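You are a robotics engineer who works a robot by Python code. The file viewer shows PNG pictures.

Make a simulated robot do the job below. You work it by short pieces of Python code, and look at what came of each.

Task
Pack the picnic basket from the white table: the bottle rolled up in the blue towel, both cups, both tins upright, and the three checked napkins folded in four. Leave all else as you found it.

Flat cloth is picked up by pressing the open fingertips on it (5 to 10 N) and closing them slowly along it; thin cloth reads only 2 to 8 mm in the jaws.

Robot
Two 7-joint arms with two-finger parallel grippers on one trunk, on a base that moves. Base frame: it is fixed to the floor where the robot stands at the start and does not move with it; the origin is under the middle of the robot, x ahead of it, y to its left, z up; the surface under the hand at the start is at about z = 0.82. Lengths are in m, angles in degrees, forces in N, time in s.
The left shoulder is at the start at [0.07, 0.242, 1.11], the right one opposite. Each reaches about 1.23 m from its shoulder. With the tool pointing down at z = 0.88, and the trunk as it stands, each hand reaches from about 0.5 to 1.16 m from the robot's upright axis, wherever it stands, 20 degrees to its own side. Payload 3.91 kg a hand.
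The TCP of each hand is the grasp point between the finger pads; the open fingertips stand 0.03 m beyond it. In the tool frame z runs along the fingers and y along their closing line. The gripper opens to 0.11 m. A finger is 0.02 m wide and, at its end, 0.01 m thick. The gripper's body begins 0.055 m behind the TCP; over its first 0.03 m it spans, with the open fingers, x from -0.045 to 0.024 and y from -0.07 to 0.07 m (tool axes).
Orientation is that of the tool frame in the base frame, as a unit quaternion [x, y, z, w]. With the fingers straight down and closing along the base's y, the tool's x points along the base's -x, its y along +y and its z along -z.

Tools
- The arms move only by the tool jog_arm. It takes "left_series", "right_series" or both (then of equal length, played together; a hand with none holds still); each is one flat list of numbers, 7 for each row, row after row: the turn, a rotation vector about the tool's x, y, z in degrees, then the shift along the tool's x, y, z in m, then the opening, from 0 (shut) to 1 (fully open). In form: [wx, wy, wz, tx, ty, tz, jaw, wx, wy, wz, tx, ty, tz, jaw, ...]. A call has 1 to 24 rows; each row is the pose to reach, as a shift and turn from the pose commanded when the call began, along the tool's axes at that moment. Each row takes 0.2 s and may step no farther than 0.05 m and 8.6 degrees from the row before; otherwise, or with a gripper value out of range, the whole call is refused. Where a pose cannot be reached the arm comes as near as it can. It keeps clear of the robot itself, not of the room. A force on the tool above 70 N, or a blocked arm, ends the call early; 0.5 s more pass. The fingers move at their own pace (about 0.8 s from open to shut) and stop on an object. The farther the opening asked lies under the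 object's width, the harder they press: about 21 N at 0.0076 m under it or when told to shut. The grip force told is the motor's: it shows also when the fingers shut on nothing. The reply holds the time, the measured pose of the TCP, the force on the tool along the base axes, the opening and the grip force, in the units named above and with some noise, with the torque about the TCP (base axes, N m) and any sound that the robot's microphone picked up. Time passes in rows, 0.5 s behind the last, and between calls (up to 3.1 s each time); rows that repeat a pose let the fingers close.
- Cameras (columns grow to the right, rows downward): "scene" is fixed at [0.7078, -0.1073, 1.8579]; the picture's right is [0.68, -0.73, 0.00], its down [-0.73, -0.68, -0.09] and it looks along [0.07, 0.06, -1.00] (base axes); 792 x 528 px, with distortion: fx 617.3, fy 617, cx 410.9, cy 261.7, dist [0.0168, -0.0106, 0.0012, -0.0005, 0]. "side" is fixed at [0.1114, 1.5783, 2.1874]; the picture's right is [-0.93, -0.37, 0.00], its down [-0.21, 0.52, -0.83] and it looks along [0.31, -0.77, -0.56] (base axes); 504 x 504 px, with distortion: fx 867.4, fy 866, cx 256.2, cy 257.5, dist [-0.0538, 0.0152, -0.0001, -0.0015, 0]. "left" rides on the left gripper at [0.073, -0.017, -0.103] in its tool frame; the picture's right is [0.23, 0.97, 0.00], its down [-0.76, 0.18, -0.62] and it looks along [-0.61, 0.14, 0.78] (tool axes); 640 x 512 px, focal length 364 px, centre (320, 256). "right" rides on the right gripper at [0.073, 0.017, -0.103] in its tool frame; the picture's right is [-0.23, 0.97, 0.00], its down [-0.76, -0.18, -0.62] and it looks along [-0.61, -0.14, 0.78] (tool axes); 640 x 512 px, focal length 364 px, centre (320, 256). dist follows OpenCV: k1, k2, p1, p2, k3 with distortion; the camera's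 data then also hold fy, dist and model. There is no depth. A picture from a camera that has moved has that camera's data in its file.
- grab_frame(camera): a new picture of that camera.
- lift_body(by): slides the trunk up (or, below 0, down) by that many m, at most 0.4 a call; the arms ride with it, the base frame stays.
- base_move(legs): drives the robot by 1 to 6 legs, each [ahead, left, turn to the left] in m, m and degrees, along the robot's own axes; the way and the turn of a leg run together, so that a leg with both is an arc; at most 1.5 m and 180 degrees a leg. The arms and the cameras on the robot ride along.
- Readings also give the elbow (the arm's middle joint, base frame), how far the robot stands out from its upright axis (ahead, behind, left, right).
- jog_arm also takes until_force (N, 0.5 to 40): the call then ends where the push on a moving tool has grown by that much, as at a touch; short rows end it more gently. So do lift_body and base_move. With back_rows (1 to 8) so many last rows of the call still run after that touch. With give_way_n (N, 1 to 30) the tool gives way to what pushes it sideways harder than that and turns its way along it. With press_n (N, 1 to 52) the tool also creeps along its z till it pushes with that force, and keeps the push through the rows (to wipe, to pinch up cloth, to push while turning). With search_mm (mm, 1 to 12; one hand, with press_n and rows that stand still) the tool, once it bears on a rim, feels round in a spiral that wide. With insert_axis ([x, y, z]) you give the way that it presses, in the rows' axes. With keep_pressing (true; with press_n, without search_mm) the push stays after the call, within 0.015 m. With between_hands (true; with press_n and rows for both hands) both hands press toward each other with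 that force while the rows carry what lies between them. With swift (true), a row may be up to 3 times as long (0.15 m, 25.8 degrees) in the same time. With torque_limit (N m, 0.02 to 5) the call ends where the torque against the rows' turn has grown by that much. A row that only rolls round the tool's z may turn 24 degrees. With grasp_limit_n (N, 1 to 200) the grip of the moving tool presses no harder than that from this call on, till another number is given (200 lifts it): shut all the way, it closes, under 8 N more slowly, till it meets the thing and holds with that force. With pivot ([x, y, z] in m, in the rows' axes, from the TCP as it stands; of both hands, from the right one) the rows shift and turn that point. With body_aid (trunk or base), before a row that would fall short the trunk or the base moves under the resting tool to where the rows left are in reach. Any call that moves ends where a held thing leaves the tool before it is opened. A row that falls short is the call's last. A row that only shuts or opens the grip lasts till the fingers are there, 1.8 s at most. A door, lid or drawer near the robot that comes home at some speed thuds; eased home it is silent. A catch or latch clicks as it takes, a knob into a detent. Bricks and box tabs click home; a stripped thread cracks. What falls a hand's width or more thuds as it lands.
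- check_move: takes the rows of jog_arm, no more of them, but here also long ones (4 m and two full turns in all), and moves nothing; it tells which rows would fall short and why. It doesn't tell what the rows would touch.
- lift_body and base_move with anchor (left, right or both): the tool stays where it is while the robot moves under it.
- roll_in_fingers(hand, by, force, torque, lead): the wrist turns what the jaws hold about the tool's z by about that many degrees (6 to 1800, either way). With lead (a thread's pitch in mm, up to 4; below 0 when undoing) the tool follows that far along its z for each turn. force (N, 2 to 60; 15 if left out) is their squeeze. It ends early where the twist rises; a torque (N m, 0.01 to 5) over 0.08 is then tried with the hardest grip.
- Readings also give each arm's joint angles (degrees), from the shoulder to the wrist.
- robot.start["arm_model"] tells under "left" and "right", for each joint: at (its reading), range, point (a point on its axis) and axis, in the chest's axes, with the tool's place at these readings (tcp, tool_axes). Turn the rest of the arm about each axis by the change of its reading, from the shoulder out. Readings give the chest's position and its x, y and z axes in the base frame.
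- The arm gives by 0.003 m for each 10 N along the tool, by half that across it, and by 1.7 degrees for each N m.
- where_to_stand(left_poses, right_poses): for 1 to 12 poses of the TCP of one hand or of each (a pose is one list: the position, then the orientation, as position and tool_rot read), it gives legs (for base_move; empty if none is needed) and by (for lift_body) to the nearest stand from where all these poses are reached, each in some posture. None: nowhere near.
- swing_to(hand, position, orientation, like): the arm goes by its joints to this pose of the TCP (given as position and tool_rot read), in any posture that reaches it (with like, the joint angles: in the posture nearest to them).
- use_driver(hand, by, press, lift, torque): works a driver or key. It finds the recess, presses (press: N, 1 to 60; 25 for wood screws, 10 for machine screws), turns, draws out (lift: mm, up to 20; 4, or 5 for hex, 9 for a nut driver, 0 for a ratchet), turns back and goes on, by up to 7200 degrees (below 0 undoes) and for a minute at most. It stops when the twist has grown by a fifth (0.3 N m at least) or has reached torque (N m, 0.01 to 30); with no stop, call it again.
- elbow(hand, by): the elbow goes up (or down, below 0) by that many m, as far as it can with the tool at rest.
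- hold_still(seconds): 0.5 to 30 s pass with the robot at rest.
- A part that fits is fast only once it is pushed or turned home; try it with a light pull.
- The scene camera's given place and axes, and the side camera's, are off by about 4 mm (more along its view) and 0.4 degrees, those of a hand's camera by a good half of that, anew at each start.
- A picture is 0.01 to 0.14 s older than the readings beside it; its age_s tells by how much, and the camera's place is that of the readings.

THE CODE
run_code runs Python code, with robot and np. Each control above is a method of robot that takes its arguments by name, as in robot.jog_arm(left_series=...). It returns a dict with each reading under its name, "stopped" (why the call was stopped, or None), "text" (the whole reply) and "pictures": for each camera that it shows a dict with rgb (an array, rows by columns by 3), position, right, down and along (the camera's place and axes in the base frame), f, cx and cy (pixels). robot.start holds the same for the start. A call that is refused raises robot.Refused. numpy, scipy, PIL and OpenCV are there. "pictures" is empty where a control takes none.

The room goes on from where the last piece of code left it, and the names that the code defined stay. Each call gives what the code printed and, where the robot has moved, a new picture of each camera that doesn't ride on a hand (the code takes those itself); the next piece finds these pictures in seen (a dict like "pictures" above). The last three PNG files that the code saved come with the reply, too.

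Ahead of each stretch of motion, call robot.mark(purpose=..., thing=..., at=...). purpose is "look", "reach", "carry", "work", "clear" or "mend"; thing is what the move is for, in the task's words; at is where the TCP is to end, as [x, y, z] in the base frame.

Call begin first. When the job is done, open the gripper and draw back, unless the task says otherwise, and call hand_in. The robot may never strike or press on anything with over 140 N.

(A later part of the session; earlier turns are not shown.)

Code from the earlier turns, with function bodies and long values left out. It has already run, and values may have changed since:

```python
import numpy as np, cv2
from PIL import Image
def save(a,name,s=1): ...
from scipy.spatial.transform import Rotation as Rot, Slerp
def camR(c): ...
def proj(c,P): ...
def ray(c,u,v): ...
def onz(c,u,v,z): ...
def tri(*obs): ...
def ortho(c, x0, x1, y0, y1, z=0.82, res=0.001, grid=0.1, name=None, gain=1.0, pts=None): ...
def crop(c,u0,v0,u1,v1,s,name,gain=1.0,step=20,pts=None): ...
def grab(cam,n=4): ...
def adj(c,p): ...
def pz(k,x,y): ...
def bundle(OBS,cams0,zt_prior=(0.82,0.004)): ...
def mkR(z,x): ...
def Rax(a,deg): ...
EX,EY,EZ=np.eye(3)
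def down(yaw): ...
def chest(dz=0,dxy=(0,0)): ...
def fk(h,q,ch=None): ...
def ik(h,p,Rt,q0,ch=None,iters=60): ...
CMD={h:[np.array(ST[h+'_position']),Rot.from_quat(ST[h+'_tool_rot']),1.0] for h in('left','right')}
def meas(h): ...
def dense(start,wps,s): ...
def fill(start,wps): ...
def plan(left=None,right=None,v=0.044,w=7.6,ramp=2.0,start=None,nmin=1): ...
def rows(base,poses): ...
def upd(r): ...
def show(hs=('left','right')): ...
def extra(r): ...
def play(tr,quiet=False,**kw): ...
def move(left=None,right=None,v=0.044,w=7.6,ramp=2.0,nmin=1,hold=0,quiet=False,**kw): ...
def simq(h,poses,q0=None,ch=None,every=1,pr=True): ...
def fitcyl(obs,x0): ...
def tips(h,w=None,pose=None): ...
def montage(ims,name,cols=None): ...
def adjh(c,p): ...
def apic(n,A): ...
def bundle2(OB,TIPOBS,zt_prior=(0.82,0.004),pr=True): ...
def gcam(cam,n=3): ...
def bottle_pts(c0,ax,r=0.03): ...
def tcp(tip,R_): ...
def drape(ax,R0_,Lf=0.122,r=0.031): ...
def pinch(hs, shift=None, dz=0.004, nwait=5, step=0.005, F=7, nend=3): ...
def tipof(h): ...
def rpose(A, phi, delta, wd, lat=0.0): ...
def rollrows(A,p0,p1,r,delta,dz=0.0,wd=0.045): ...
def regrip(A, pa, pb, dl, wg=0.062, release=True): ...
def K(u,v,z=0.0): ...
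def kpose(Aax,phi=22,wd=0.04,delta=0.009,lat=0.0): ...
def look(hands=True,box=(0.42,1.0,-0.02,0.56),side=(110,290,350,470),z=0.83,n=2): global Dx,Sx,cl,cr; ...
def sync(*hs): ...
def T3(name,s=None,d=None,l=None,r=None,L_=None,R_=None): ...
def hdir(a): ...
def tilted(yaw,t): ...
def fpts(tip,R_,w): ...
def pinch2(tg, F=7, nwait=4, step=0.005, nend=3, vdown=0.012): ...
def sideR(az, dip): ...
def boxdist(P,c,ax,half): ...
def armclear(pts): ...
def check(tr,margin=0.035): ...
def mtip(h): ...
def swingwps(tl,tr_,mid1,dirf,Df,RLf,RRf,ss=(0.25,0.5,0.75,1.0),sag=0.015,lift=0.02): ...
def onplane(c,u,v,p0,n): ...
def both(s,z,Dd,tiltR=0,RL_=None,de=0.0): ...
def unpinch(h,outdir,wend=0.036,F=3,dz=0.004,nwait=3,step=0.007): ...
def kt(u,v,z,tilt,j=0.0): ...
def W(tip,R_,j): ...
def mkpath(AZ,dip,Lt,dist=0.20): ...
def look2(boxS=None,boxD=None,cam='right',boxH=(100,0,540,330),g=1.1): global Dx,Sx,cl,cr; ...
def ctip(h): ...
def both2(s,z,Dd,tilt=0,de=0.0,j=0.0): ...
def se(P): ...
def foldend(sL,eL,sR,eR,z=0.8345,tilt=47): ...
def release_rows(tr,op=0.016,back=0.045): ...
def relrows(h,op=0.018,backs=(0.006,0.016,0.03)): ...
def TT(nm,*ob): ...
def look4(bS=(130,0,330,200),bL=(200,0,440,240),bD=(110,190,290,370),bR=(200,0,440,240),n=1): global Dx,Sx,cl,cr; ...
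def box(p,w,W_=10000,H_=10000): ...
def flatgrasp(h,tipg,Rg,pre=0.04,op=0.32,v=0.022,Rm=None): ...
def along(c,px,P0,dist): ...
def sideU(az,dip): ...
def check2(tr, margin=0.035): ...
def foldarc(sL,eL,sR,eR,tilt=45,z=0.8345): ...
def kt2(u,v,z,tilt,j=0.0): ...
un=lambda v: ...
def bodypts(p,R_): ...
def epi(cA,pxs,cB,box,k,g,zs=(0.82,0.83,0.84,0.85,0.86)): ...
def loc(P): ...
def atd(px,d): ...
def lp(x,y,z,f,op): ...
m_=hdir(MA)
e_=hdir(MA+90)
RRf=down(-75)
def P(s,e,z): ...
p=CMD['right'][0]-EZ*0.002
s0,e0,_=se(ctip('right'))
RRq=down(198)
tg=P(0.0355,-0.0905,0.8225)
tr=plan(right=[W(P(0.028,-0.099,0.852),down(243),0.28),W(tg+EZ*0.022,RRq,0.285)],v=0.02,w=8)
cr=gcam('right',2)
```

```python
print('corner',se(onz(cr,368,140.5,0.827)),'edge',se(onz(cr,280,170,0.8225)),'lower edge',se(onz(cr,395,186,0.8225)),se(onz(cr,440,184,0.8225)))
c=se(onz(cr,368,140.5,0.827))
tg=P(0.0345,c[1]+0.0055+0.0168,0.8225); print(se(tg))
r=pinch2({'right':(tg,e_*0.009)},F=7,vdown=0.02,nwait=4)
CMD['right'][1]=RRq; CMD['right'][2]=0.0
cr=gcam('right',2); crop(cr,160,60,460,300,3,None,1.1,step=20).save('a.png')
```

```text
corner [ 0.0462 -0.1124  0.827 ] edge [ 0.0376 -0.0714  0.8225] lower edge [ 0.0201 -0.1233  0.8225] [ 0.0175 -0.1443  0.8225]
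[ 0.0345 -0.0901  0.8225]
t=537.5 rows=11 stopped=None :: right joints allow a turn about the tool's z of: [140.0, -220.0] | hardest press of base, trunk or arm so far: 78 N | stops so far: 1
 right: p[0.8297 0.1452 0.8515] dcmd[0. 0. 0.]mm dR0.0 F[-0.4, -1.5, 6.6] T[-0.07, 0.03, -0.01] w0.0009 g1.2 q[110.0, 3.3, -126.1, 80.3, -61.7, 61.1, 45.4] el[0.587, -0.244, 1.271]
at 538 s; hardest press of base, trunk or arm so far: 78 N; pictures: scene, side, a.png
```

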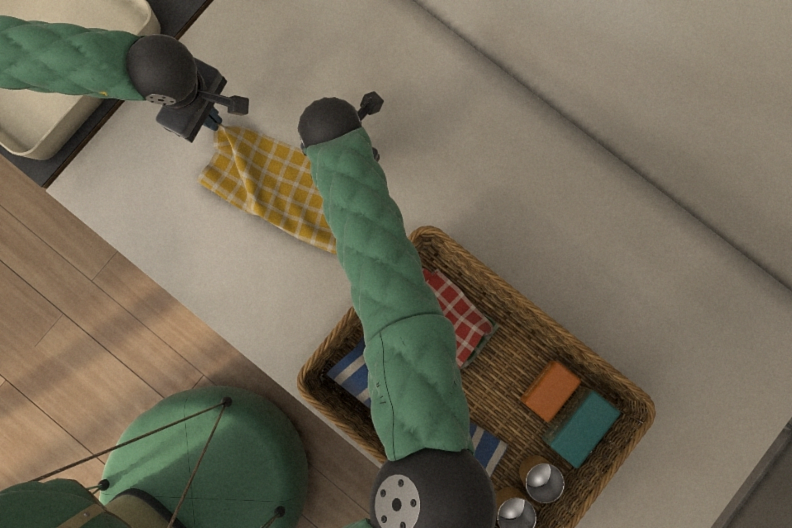

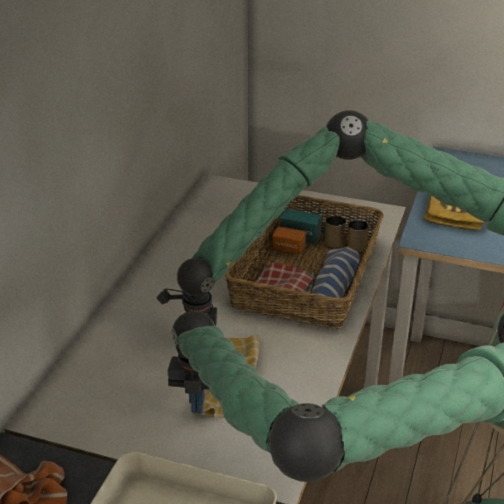

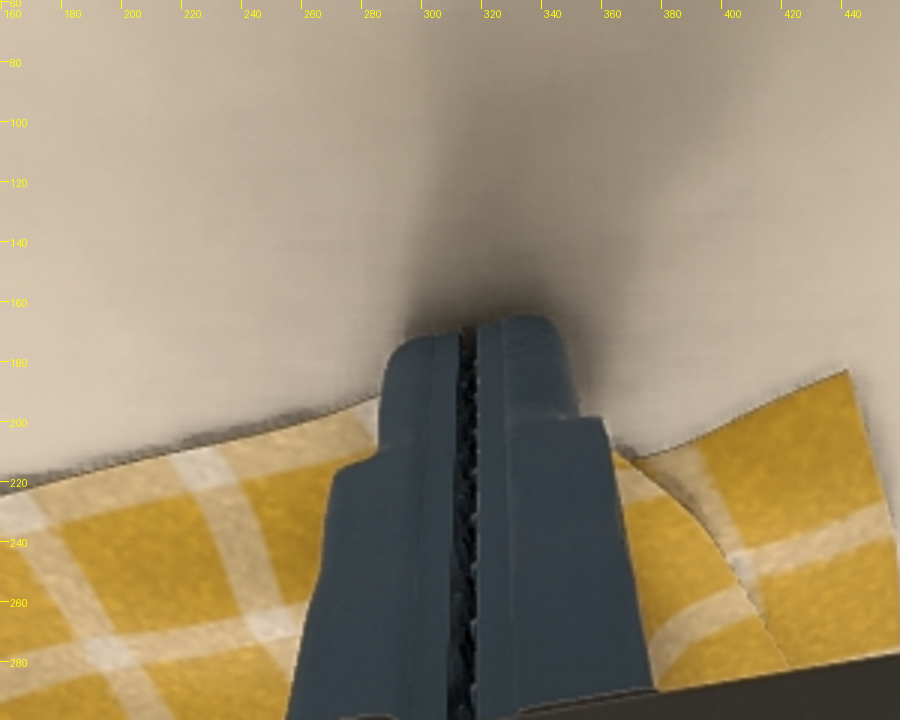

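```python
s0,e0,_=se(ctip('right'))
tr=plan(right=[W(P(s0-0.004,e0,0.853),RRq,0)],v=0.012,ramp=1); check(tr,0.03); play(tr)
look(True)
```

```text
4 rows; every row is in reach  [right: clear 0.115 from table at row 0, lowest elbow 1.26, end q[ 111.    4. -125.   80.  -60.   63.   44.]]
t=538.6 rows=4 stopped=None :: right joints allow a turn about the tool's z of: [140.0, -220.0] | hardest press of base, trunk or arm so far: 78 N | stops so far: 1
 right: p[0.8253 0.1442 0.8804] dcmd[-0.5701  0.0479 -2.6   ]mm dR0.4 F[-0.6, 0.1, -0.5] T[-0.02, -0.07, -0.02] w0.0003 g0.0 q[111.9, 4.2, -125.0, 81.6, -61.0, 62.4, 45.6] el[0.581, -0.252, 1.288]
at 539 s; hardest press of base, trunk or arm so far: 78 N; pictures: scene, side, a.png, b.png
```

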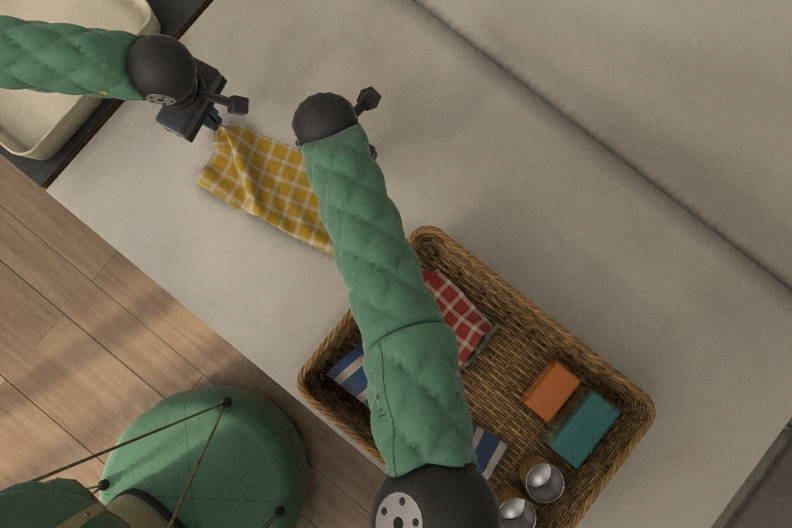

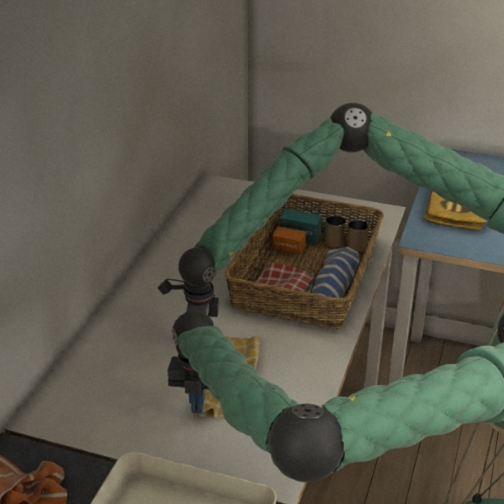

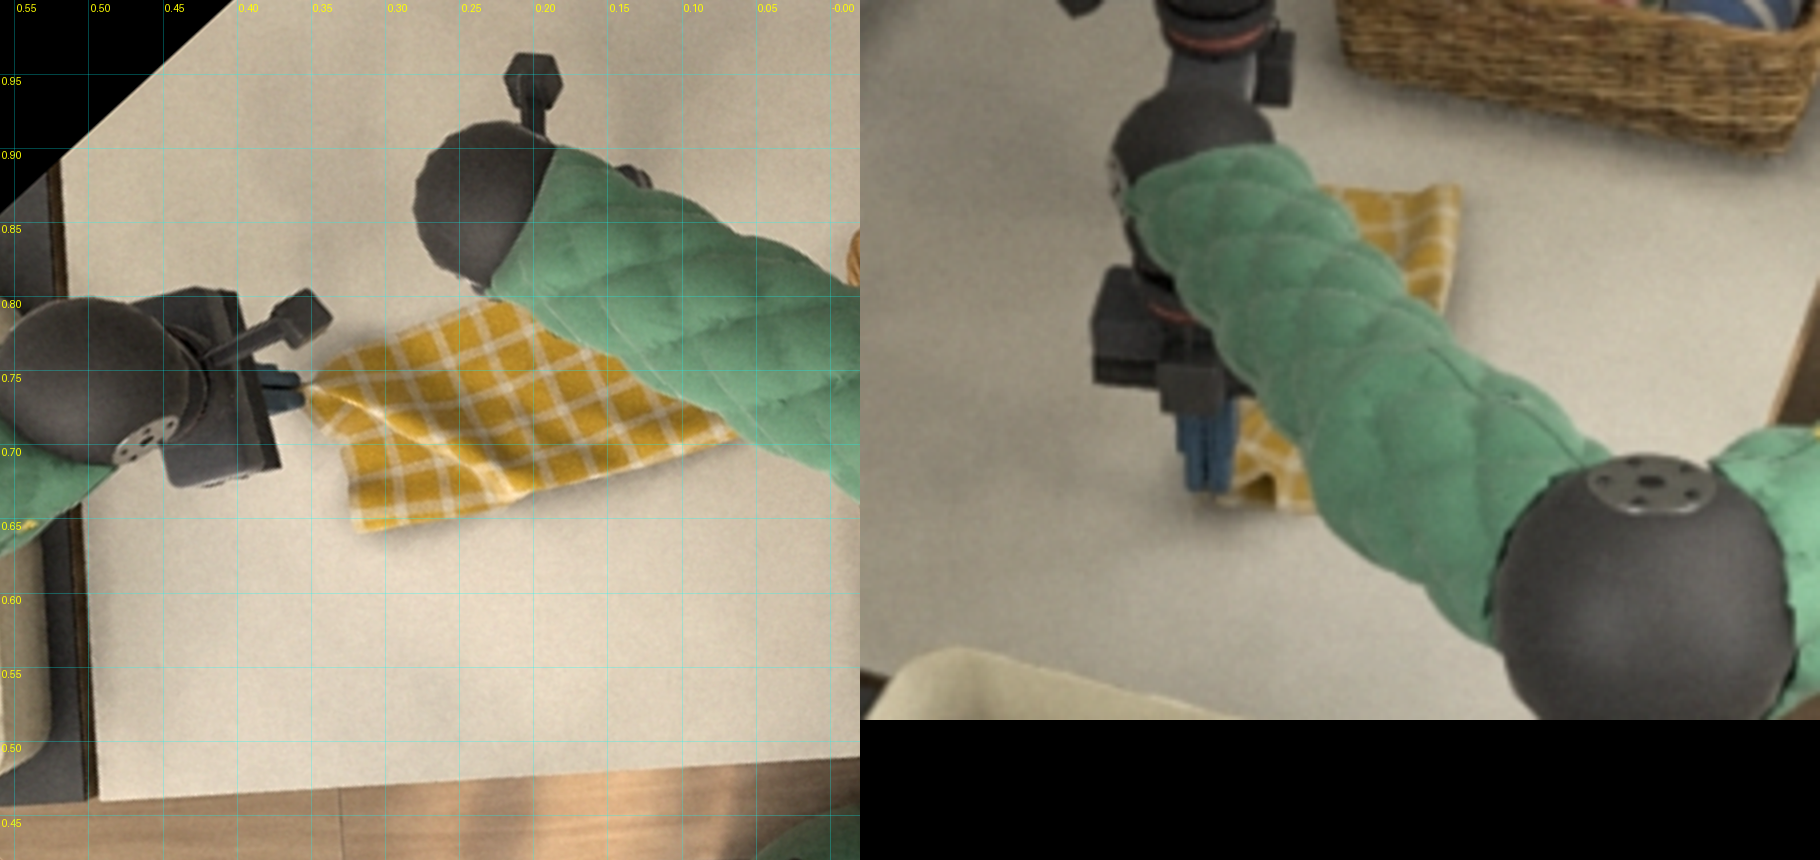

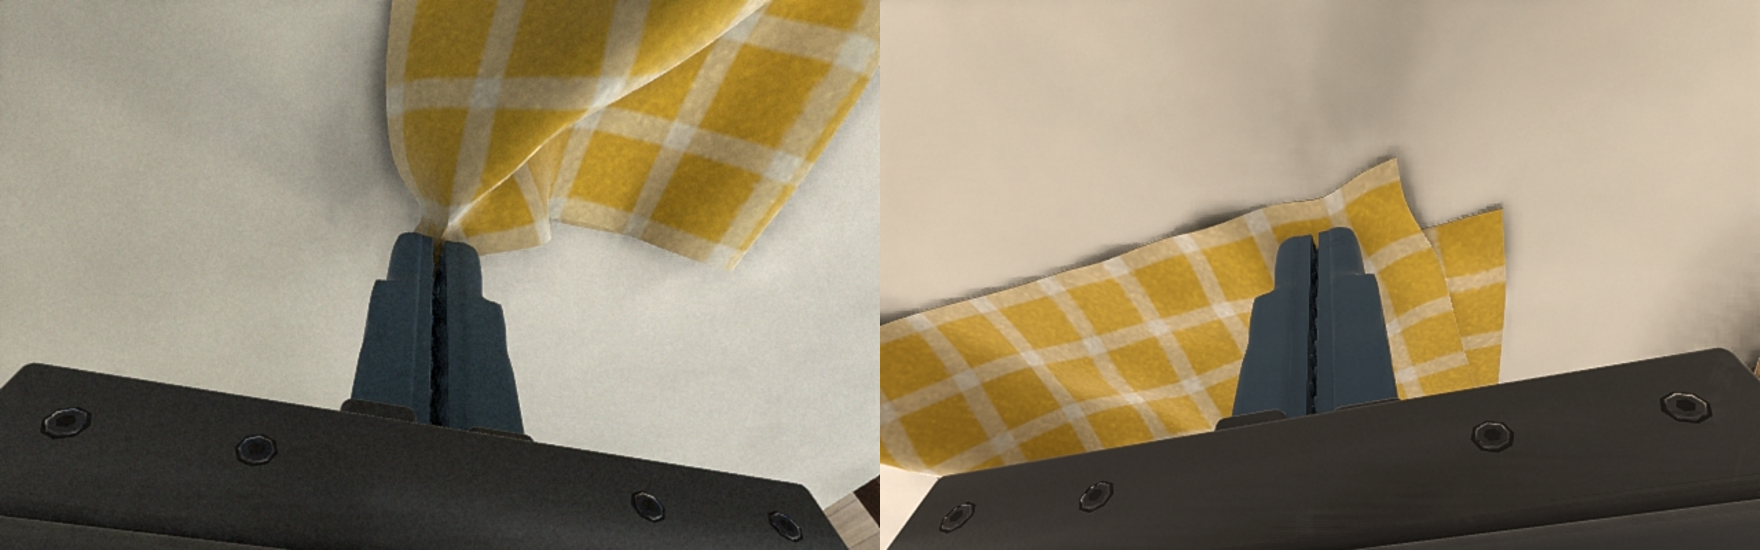

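```python
sync('left','right')
robot.mark(purpose='mend',thing='yellow checked napkin',at=[0.78,0.27,1.38])
tL=ctip('left'); tR=ctip('right'); Rs=sideR(116,10)
wr=[W(tR+[0.012,-0.02,0.07],down(215),0.15),W((0.85,0.085,1.02),Slerp([0,1],Rot.concatenate([down(255),sideR(85,10)]))(0.22),0.3),W((0.85,0.07,1.10),Slerp([0,1],Rot.concatenate([down(285),sideR(108,10)]))(0.6),0.32),W((0.84,0.075,1.135),Rs,0.32)]
wl=[W(tL+[0.003,-0.003,0.06],down(103),0),W((0.755,0.33,1.06),down(80),0),W((0.772,0.29,1.23),down(45),0),W((0.78,0.27,1.35),down(10),0)]
tr=plan(left=wl,right=wr,v=0.032)
check(tr,0.03); play(tr)
look4(bS=(100,0,400,300),bL=(120,0,520,330),bD=(100,130,300,370),bR=(100,0,540,330),n=1)
```

```text
21 rows; every row is in reach  [left: clear 0.136 from tray at row 0, lowest elbow 1.21, end q[ 129.   39. -100.   79.  -63.  110. -127.]] [right: clear 0.055 from basket at row 20, lowest elbow 1.07, end q[ 85.  27. -73.  74. -23.  73. -74.]]
t=543.9 rows=21 stopped=None :: left joints allow a turn about the tool's z of: [40.0, -310.0] | right joints allow a turn about the tool's z of: [290.0, -110.0] | hardest press of base, trunk or arm so far: 78 N | stops so far: 1
 left: p[0.7794 0.2662 1.3797] dcmd[-0.6 -3.8 -0.3]mm dR0.4 F[0.0, 0.2, -0.7] T[0.0, -0.01, -0.01] w0.002 g3.8 q[134.8, 39.0, -107.0, 81.2, -58.5, 107.2, -128.3] el[0.392, 0.555, 1.411]
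 right: p[0.8524 0.0474 1.14  ] dcmd[-0.5513 -1.0458 -0.2094]mm dR0.4 F[0.6, 1.4, 0.3] T[0.0, -0.02, 0.02] w0.0343 g0.1 q[84.8, 27.1, -72.5, 76.4, -23.9, 71.8, -73.1] el[0.567, -0.457, 1.072]
at 545 s; hardest press of base, trunk or arm so far: 78 N; pictures: scene, side, a.png, b.png
```

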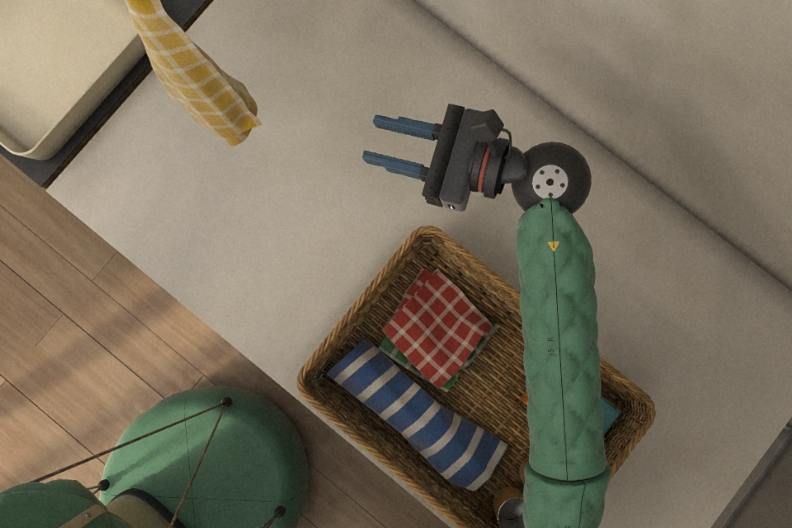

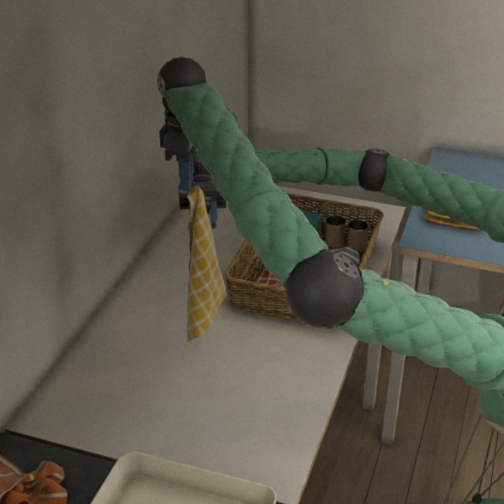

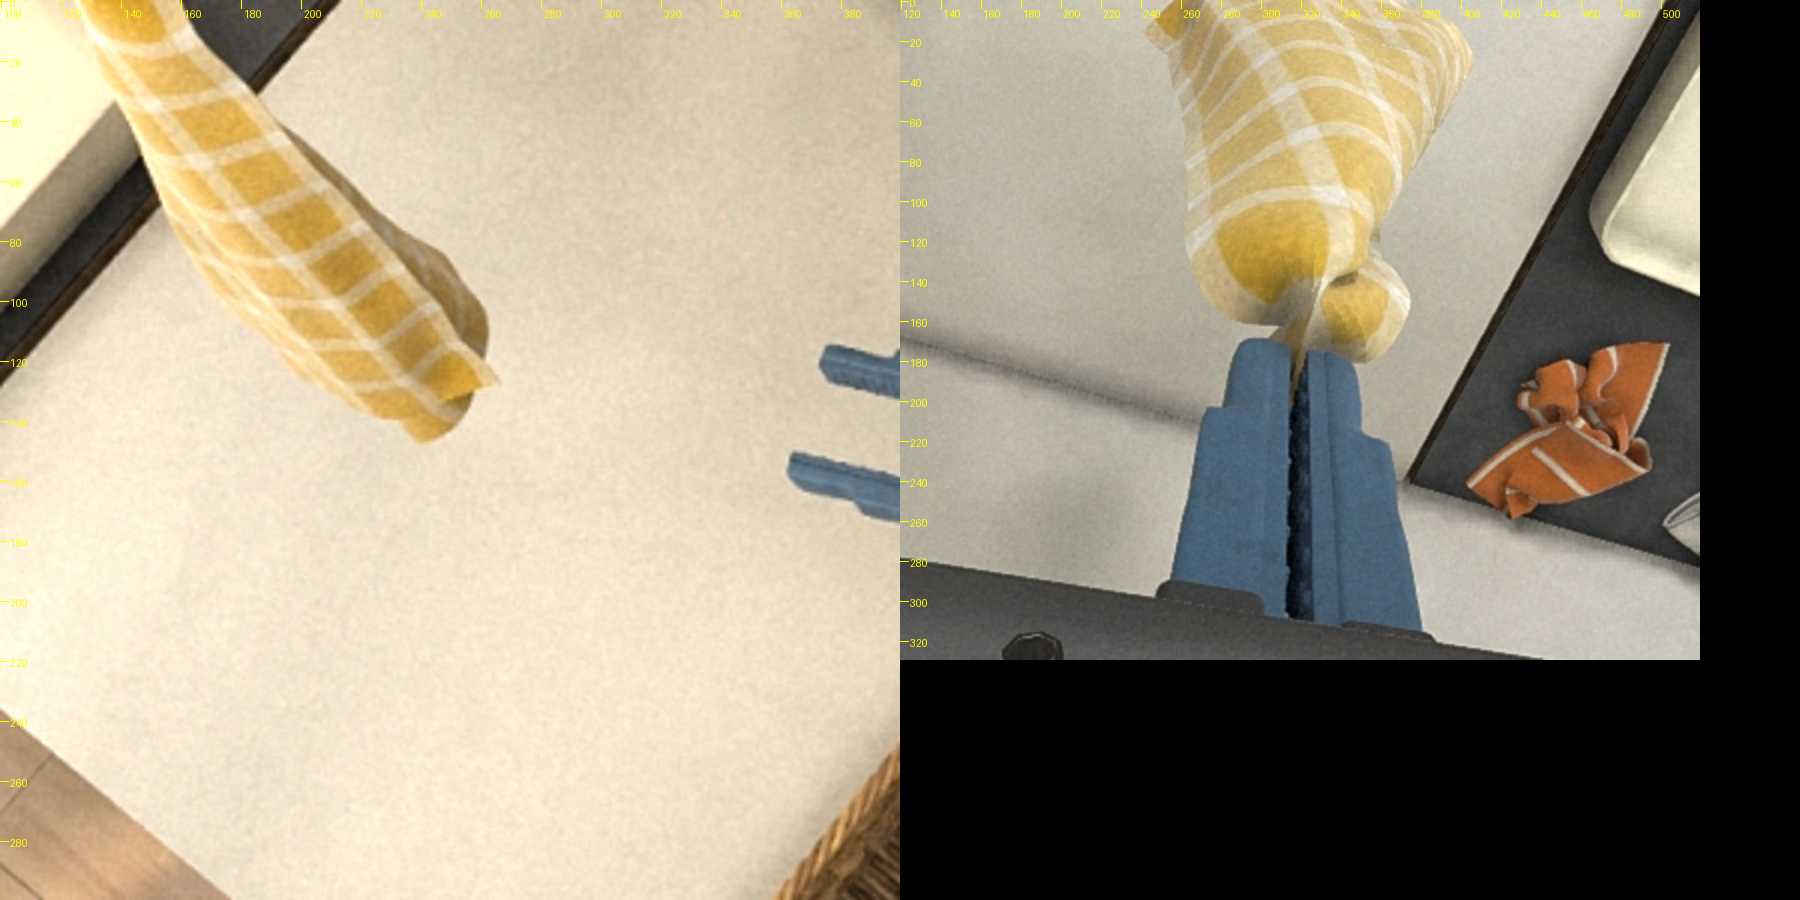

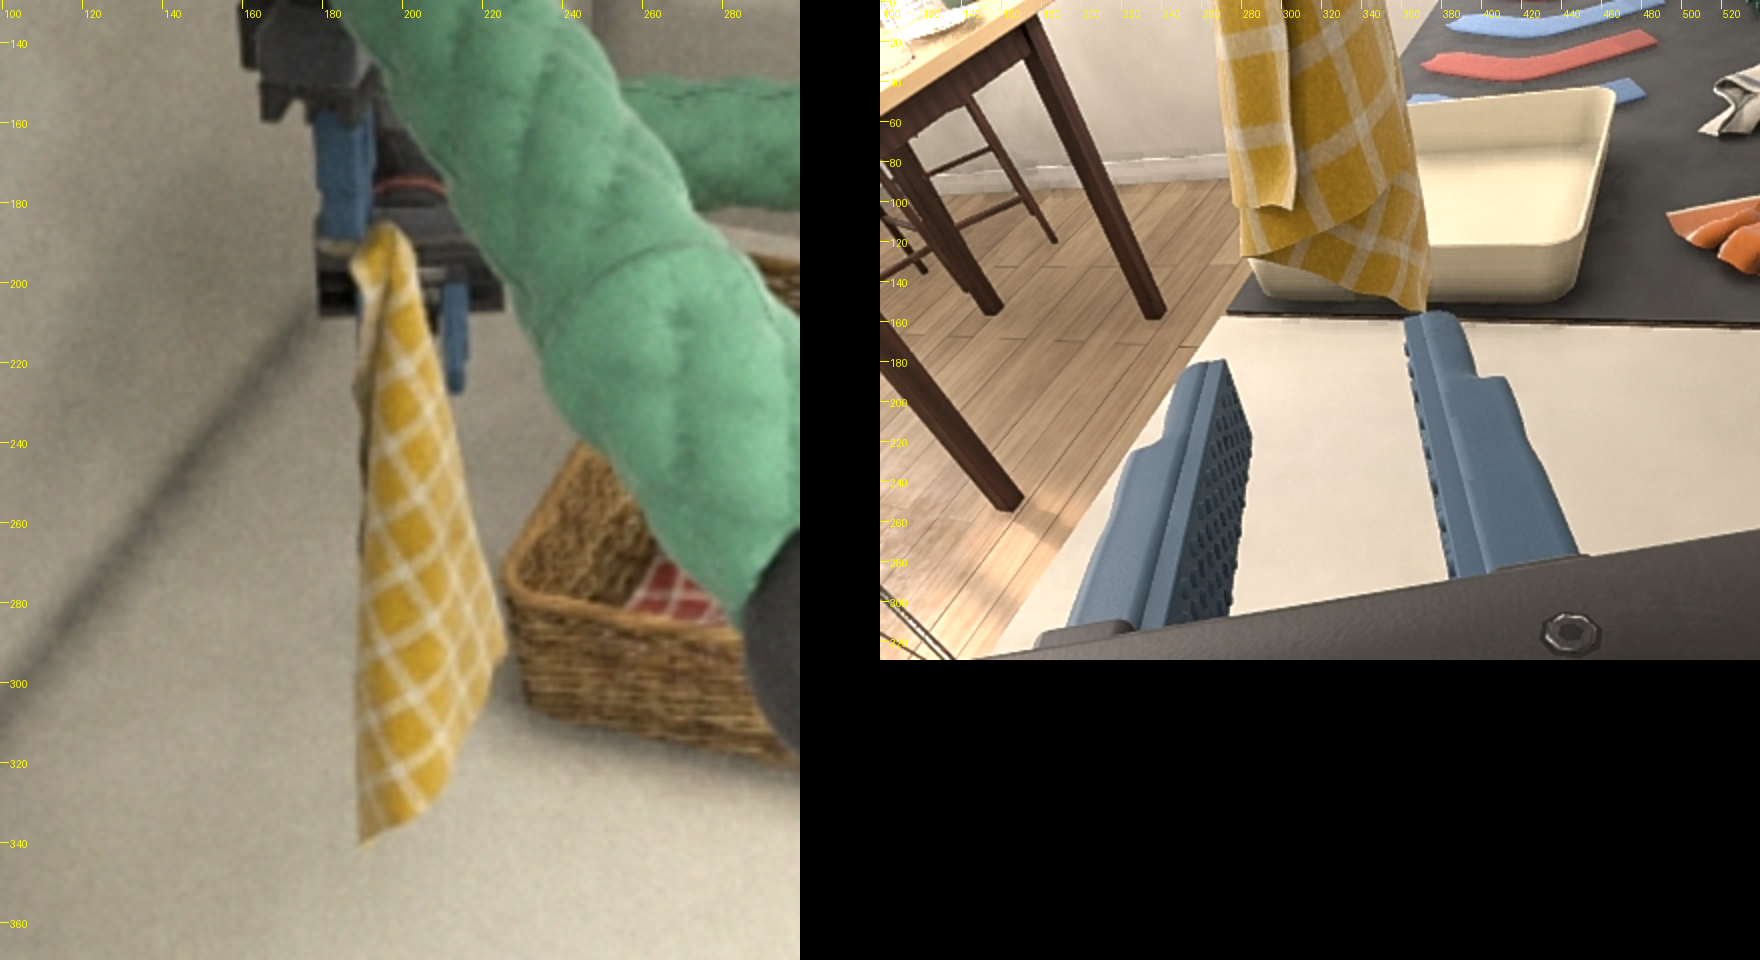

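```python
ims=[];ims2=[];SS=[];RR=[]
for i in range(4):
    r=robot.hold_still(seconds=1.0); upd(r)
    Sx=gcam('scene',1); cr=gcam('right',1); SS.append(Sx); RR.append(cr)
    ims.append(crop(Sx,200,70,290,160,5,None,1.3,step=10)); ims2.append(crop(cr,250,20,380,160,3,None,1.1,step=20))
montage(ims,'a.png'); montage(ims2,'b.png')
```

```text
at 550 s; hardest press of base, trunk or arm so far: 78 N; pictures: scene, side, a.png, b.png
```

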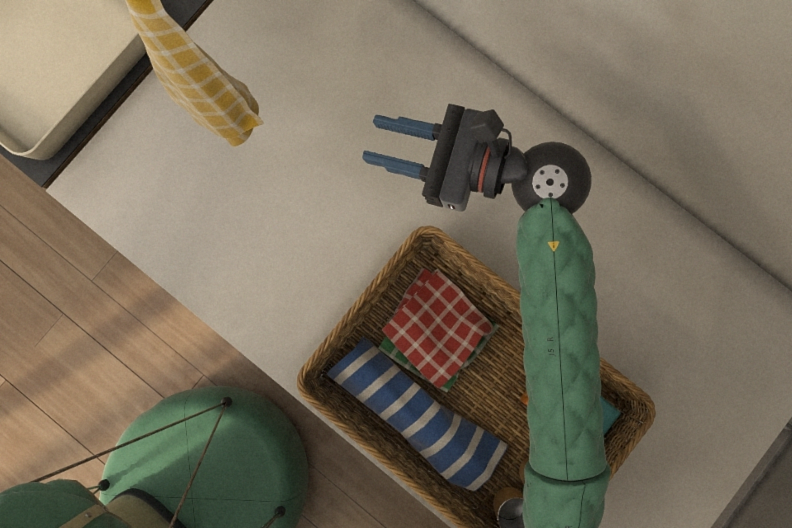

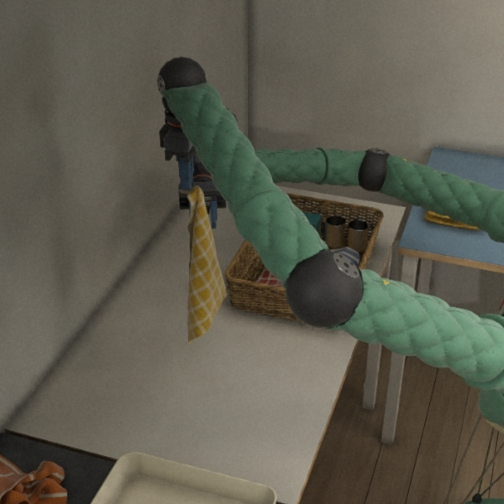

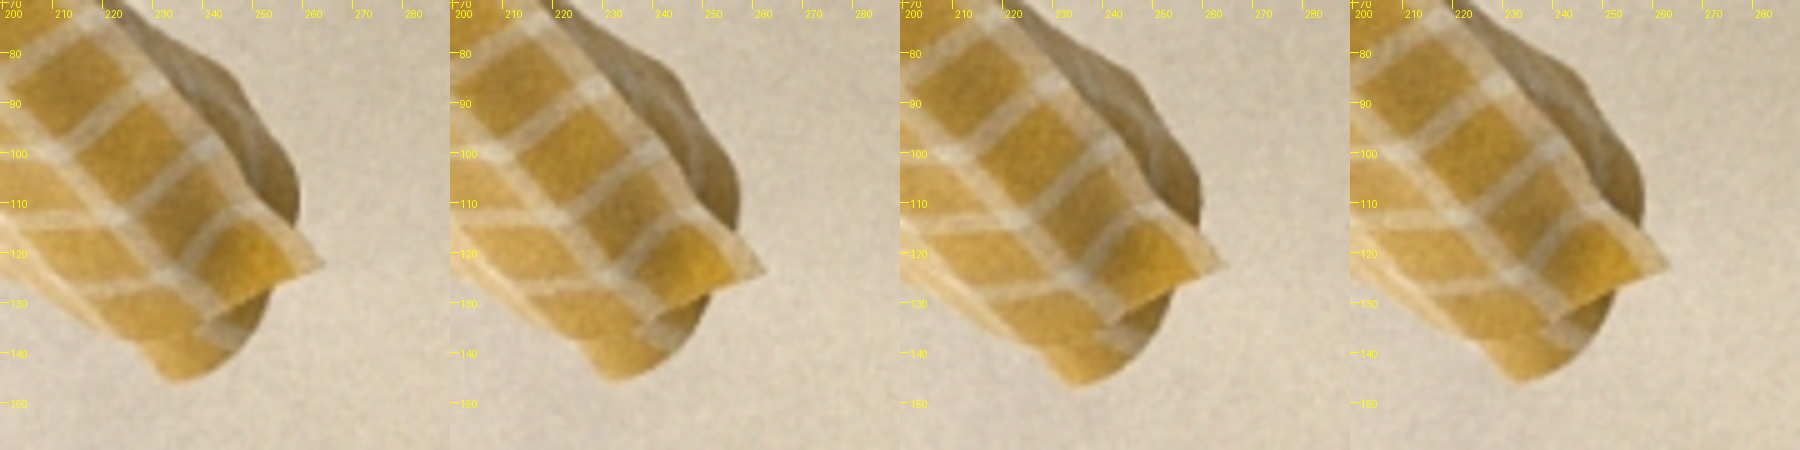

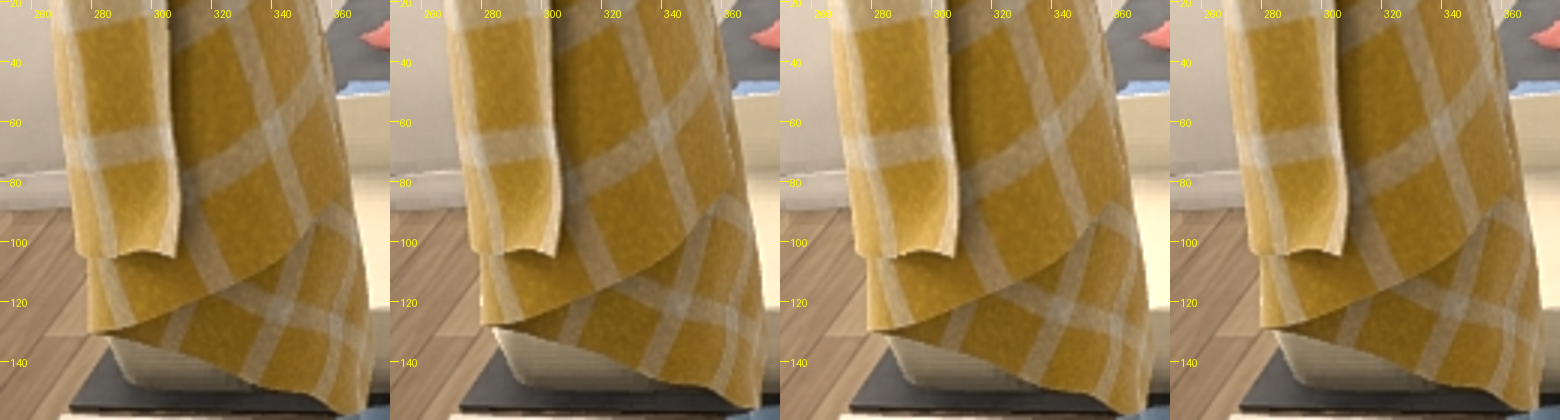

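```python
cl=gcam('left',1)
P0=T3('corner',s=(263.7,123),r=(306.5,105.3))
Pa=T3('bottom 1 cell (stripe)',s=(241.5,132.5),r=(285.5,105))
Pu=T3('up 1 cell',s=(251,110.5),r=(307.5,65))
Pu2=T3('up 2 cell',s=(242.5,96.5),r=(305,22))
Pb=T3('behind',s=(246,137),r=(323,115))
for nm,Q in (('a',Pa),('u',Pu),('u2',Pu2),('b',Pb)):
    d=Q-P0; print(nm,d.round(4),np.linalg.norm(d).round(4),np.degrees(np.arctan2(d[1],d[0])).round(0))
print(P0-mtip('left'),np.linalg.norm(P0-mtip('left')))
crop(cl,220,0,420,190,5,None,1.2,step=10).save('a.png'); print(proj(cl,P0))
```

```text
corner [0.7694 0.1924 1.1061] [[0.0, 0.7], [0.9, -0.7]]
bottom 1 cell (stripe) [0.7418 0.2071 1.0985] [[0.1, 1.1], [1.4, -1.1]]
up 1 cell [0.769  0.2065 1.1279] [[-0.0, 0.2], [0.2, -0.1]]
up 2 cell [0.7715 0.2141 1.1527] [[-0.1, 1.2], [1.7, -1.3]]
behind [0.7526 0.2175 1.0759] [[0.2, -9.3], [-12.1, 8.0]]
a [-0.0276  0.0147 -0.0076] 0.0321 152.0
u [-0.0004  0.014   0.0217] 0.0259 92.0
u2 [0.0021 0.0217 0.0466] 0.0514 84.0
b [-0.0168  0.0251 -0.0303] 0.0428 124.0
[-0.0099 -0.074  -0.2435] 0.2546888959366841
[241.4473  16.613 ]
at 550 s; hardest press of base, trunk or arm so far: 78 N; pictures: a.png
```

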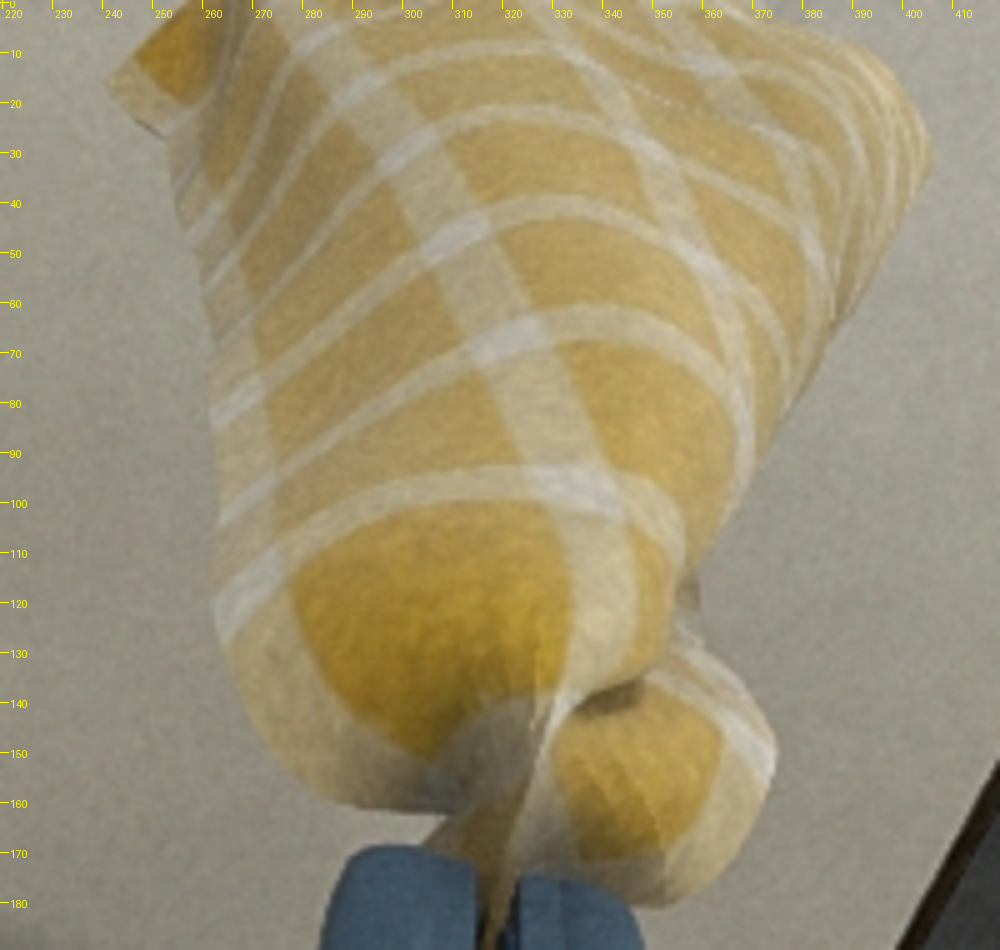

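```python
tL=ctip('left'); ang=-27
Pn=mtip('left')+Rax(EZ,ang).apply(P0-mtip('left'))+np.array([0.015,0,0.022]); Rg=sideR(152+ang-1,17)
print(Pn)
robot.mark(purpose='mend',thing='yellow checked napkin',at=list(tcp(Pn+Rg.apply([0.012,0,0.024]),Rg)))
tr=plan(left=[W(tL+[0.015,0,0.022],down(10+ang),0)],right=[W(Pn+Rg.apply([0.012,0,-0.06]),Rg,0.3)],v=0.016,w=3.2,ramp=3)
check(tr,0.03); play(tr)
ims=[];ims2=[]
for i in range(3):
    r=robot.hold_still(seconds=1.0); upd(r)
    Sx=gcam('scene',1); cr=gcam('right',1)
    ims.append(crop(Sx,160,60,280,180,5,None,1.3,step=10)); ims2.append(crop(cr,250,30,400,200,4,None,1.1,step=20))
montage(ims,'a.png'); montage(ims2,'b.png')
```

```text
[0.7519 0.205  1.1281]
12 rows; every row is in reach  [left: clear 0.156 from table at row 11, lowest elbow 1.40, end q[ 132.   37. -103.   75.  -61.  110. -157.]] [right: clear 0.052 from basket at row 0, lowest elbow 1.07, end q[ 89.  20. -76.  76. -27.  74. -70.]]
t=552.7 rows=12 stopped=None :: left joints allow a turn about the tool's z of: [10.0, -340.0] | right joints allow a turn about the tool's z of: [280.0, -120.0] | hardest press of base, trunk or arm so far: 78 N | stops so far: 1
 left: p[0.7942 0.2658 1.4013] dcmd[-0.8 -4.2 -0.7]mm dR0.3 F[-0.1, 0.1, -0.8] T[0.0, -0.03, 0.02] w0.002 g3.7 q[132.5, 37.3, -102.7, 76.8, -60.7, 110.3, -156.0] el[0.409, 0.542, 1.407]
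 right: p[0.797  0.1357 1.1651] dcmd[-1.0191 -0.8855 -0.8001]mm dR0.4 F[0.4, 1.1, 0.4] T[-0.03, 0.0, 0.01] w0.0343 g0.1 q[89.3, 20.9, -75.2, 78.1, -26.7, 73.2, -69.8] el[0.588, -0.402, 1.111]
at 556 s; hardest press of base, trunk or arm so far: 78 N; pictures: scene, side, a.png, b.png
```

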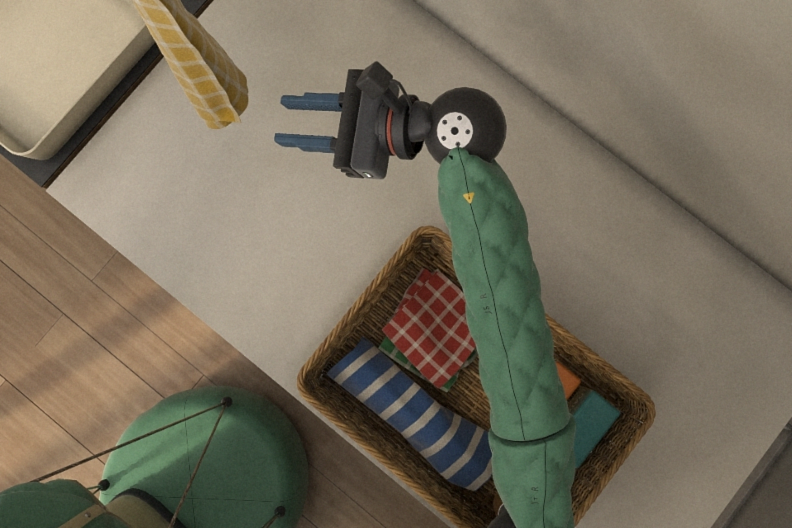

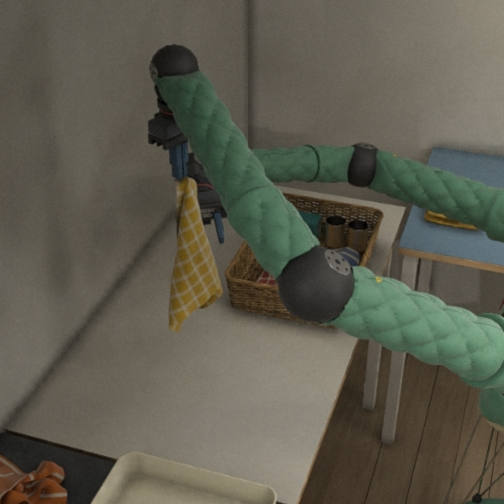

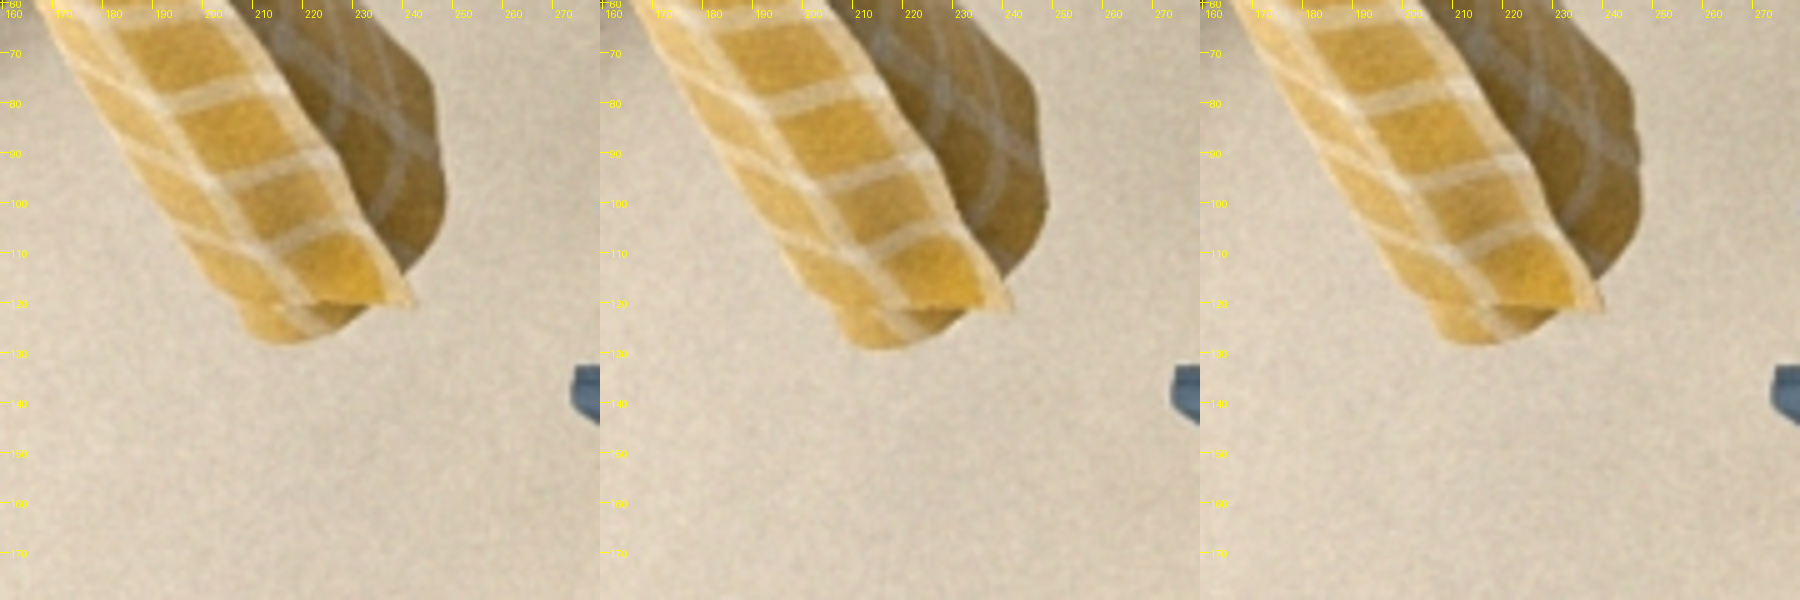

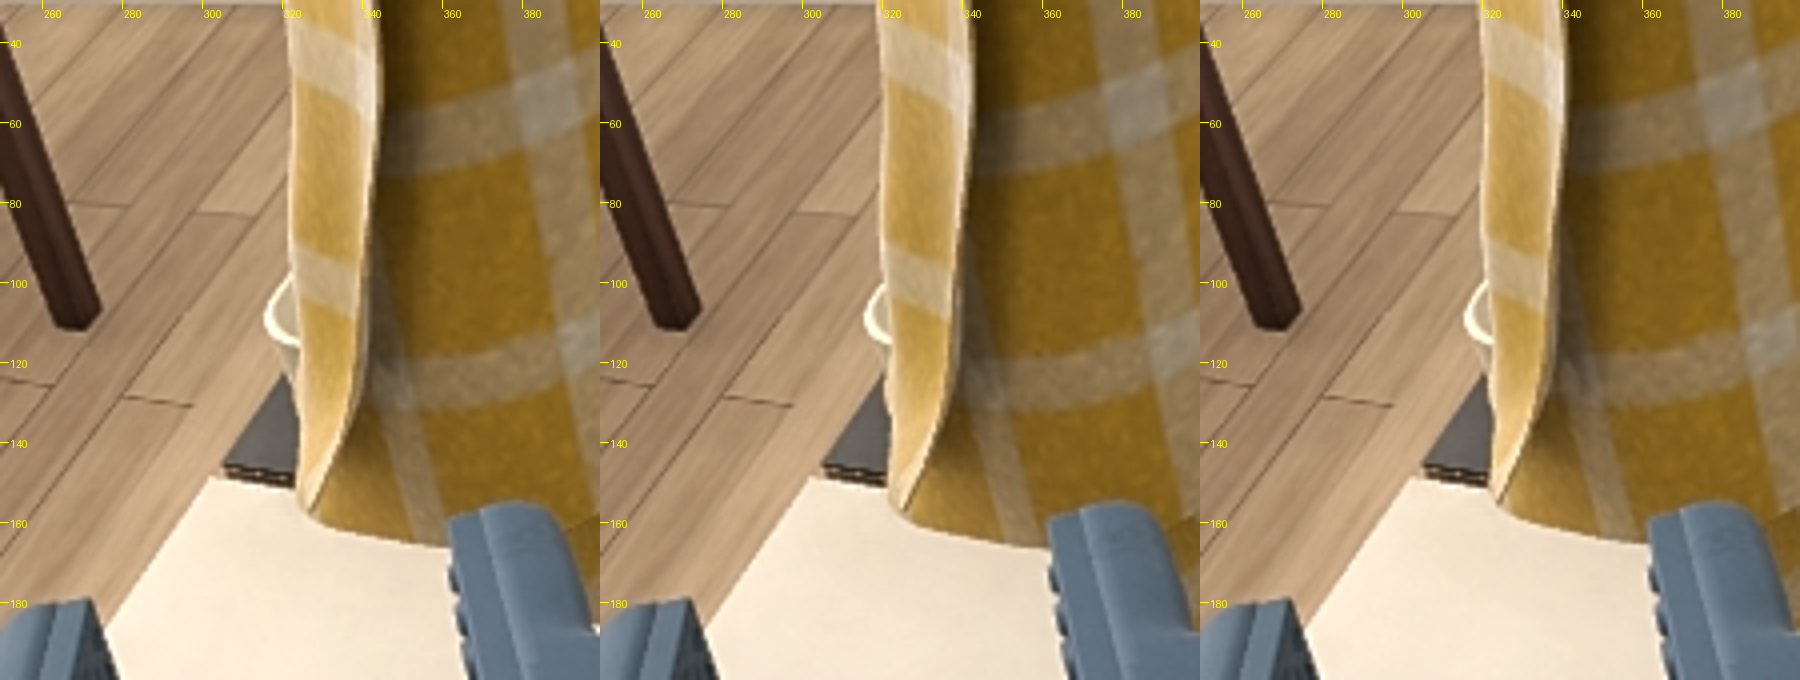

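```python
Rm_=meas('right')[1]; tipm=mtip('right')
P0=T3('corner',s=(241,121.7),r=(324.5,156)); print(loc(P0))
Pu=T3('up1',s=(228.5,104),r=(337.5,104)); print(loc(Pu))
Pu2=T3('up2',s=(224.5,90.5),r=(341,53)); print(loc(Pu2))
Pa=T3('bottom',s=(216.5,120.5),r=(323,132)); print(loc(Pa))
Pb=T3('body bottom',s=(221,126.5),r=(352,164)); print(loc(Pb))
Pb=T3('body cross',s=(235,101),r=(398,109)); print(loc(Pb))
```

```text
corner [0.7504 0.2049 1.1284] [[0.2, 0.6], [1.0, -1.0]]
[-0.0114 -0.      0.0607]
up1 [0.7546 0.221  1.1508] [[0.1, 0.7], [1.2, -1.0]]
[0.0132 0.0126 0.065 ]
up2 [0.761  0.223  1.1771] [[0.1, 1.0], [1.9, -1.6]]
[0.0378 0.0191 0.0556]
bottom [0.7317 0.2317 1.1201] [[0.1, 0.5], [0.7, -0.7]]
[-0.0101 -0.0005  0.0945]
body bottom [0.7339 0.2461 1.0766] [[-0.9, -3.2], [-4.3, 3.7]]
[-0.0487  0.0092  0.1171]
body cross [0.7718 0.2336 1.1346] [[-0.2, -8.6], [-16.7, 10.2]]
[-0.0022  0.0338  0.0704]
at 556 s; hardest press of base, trunk or arm so far: 78 N; pictures: none, as the robot has not moved
```

```python
Rg2=CMD['right'][1]*Rax(EZ,14)
tipg=P0+Rg2.apply([0.0125,0.0025,0.025])
robot.mark(purpose='mend',thing='yellow checked napkin',at=list(tcp(tipg,Rg2)))
tr=flatgrasp('right',tipg,Rg2,pre=0.04,op=0.28,v=0.02)
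tr['right']=tr['right'][:-3]
check(tr,0.03); play(tr)
cr=gcam('right',1); Sx=gcam('scene',1)
montage([crop(cr,230,80,430,300,4,None,1.1,step=20),crop(Sx,180,60,320,180,6,None,1.3,step=10)],'a.png')
```

```text
7 rows; every row is in reach  [right: clear 0.091 from basket at row 0, lowest elbow 1.11, end q[ 90.  17. -80.  80. -25.  66. -57.]]
t=557.5 rows=7 stopped=None :: right joints allow a turn about the tool's z of: [270.0, -130.0] | hardest press of base, trunk or arm so far: 78 N | stops so far: 1
 right: p[0.7547 0.2068 1.1412] dcmd[-1.9093 -1.1179 -0.372 ]mm dR0.3 F[0.3, 1.2, 0.6] T[-0.04, -0.02, 0.0] w0.0313 g0.1 q[90.5, 17.8, -80.0, 82.1, -25.6, 64.9, -56.5] el[0.596, -0.373, 1.12]
at 558 s; hardest press of base, trunk or arm so far: 78 N; pictures: scene, side, a.png
```

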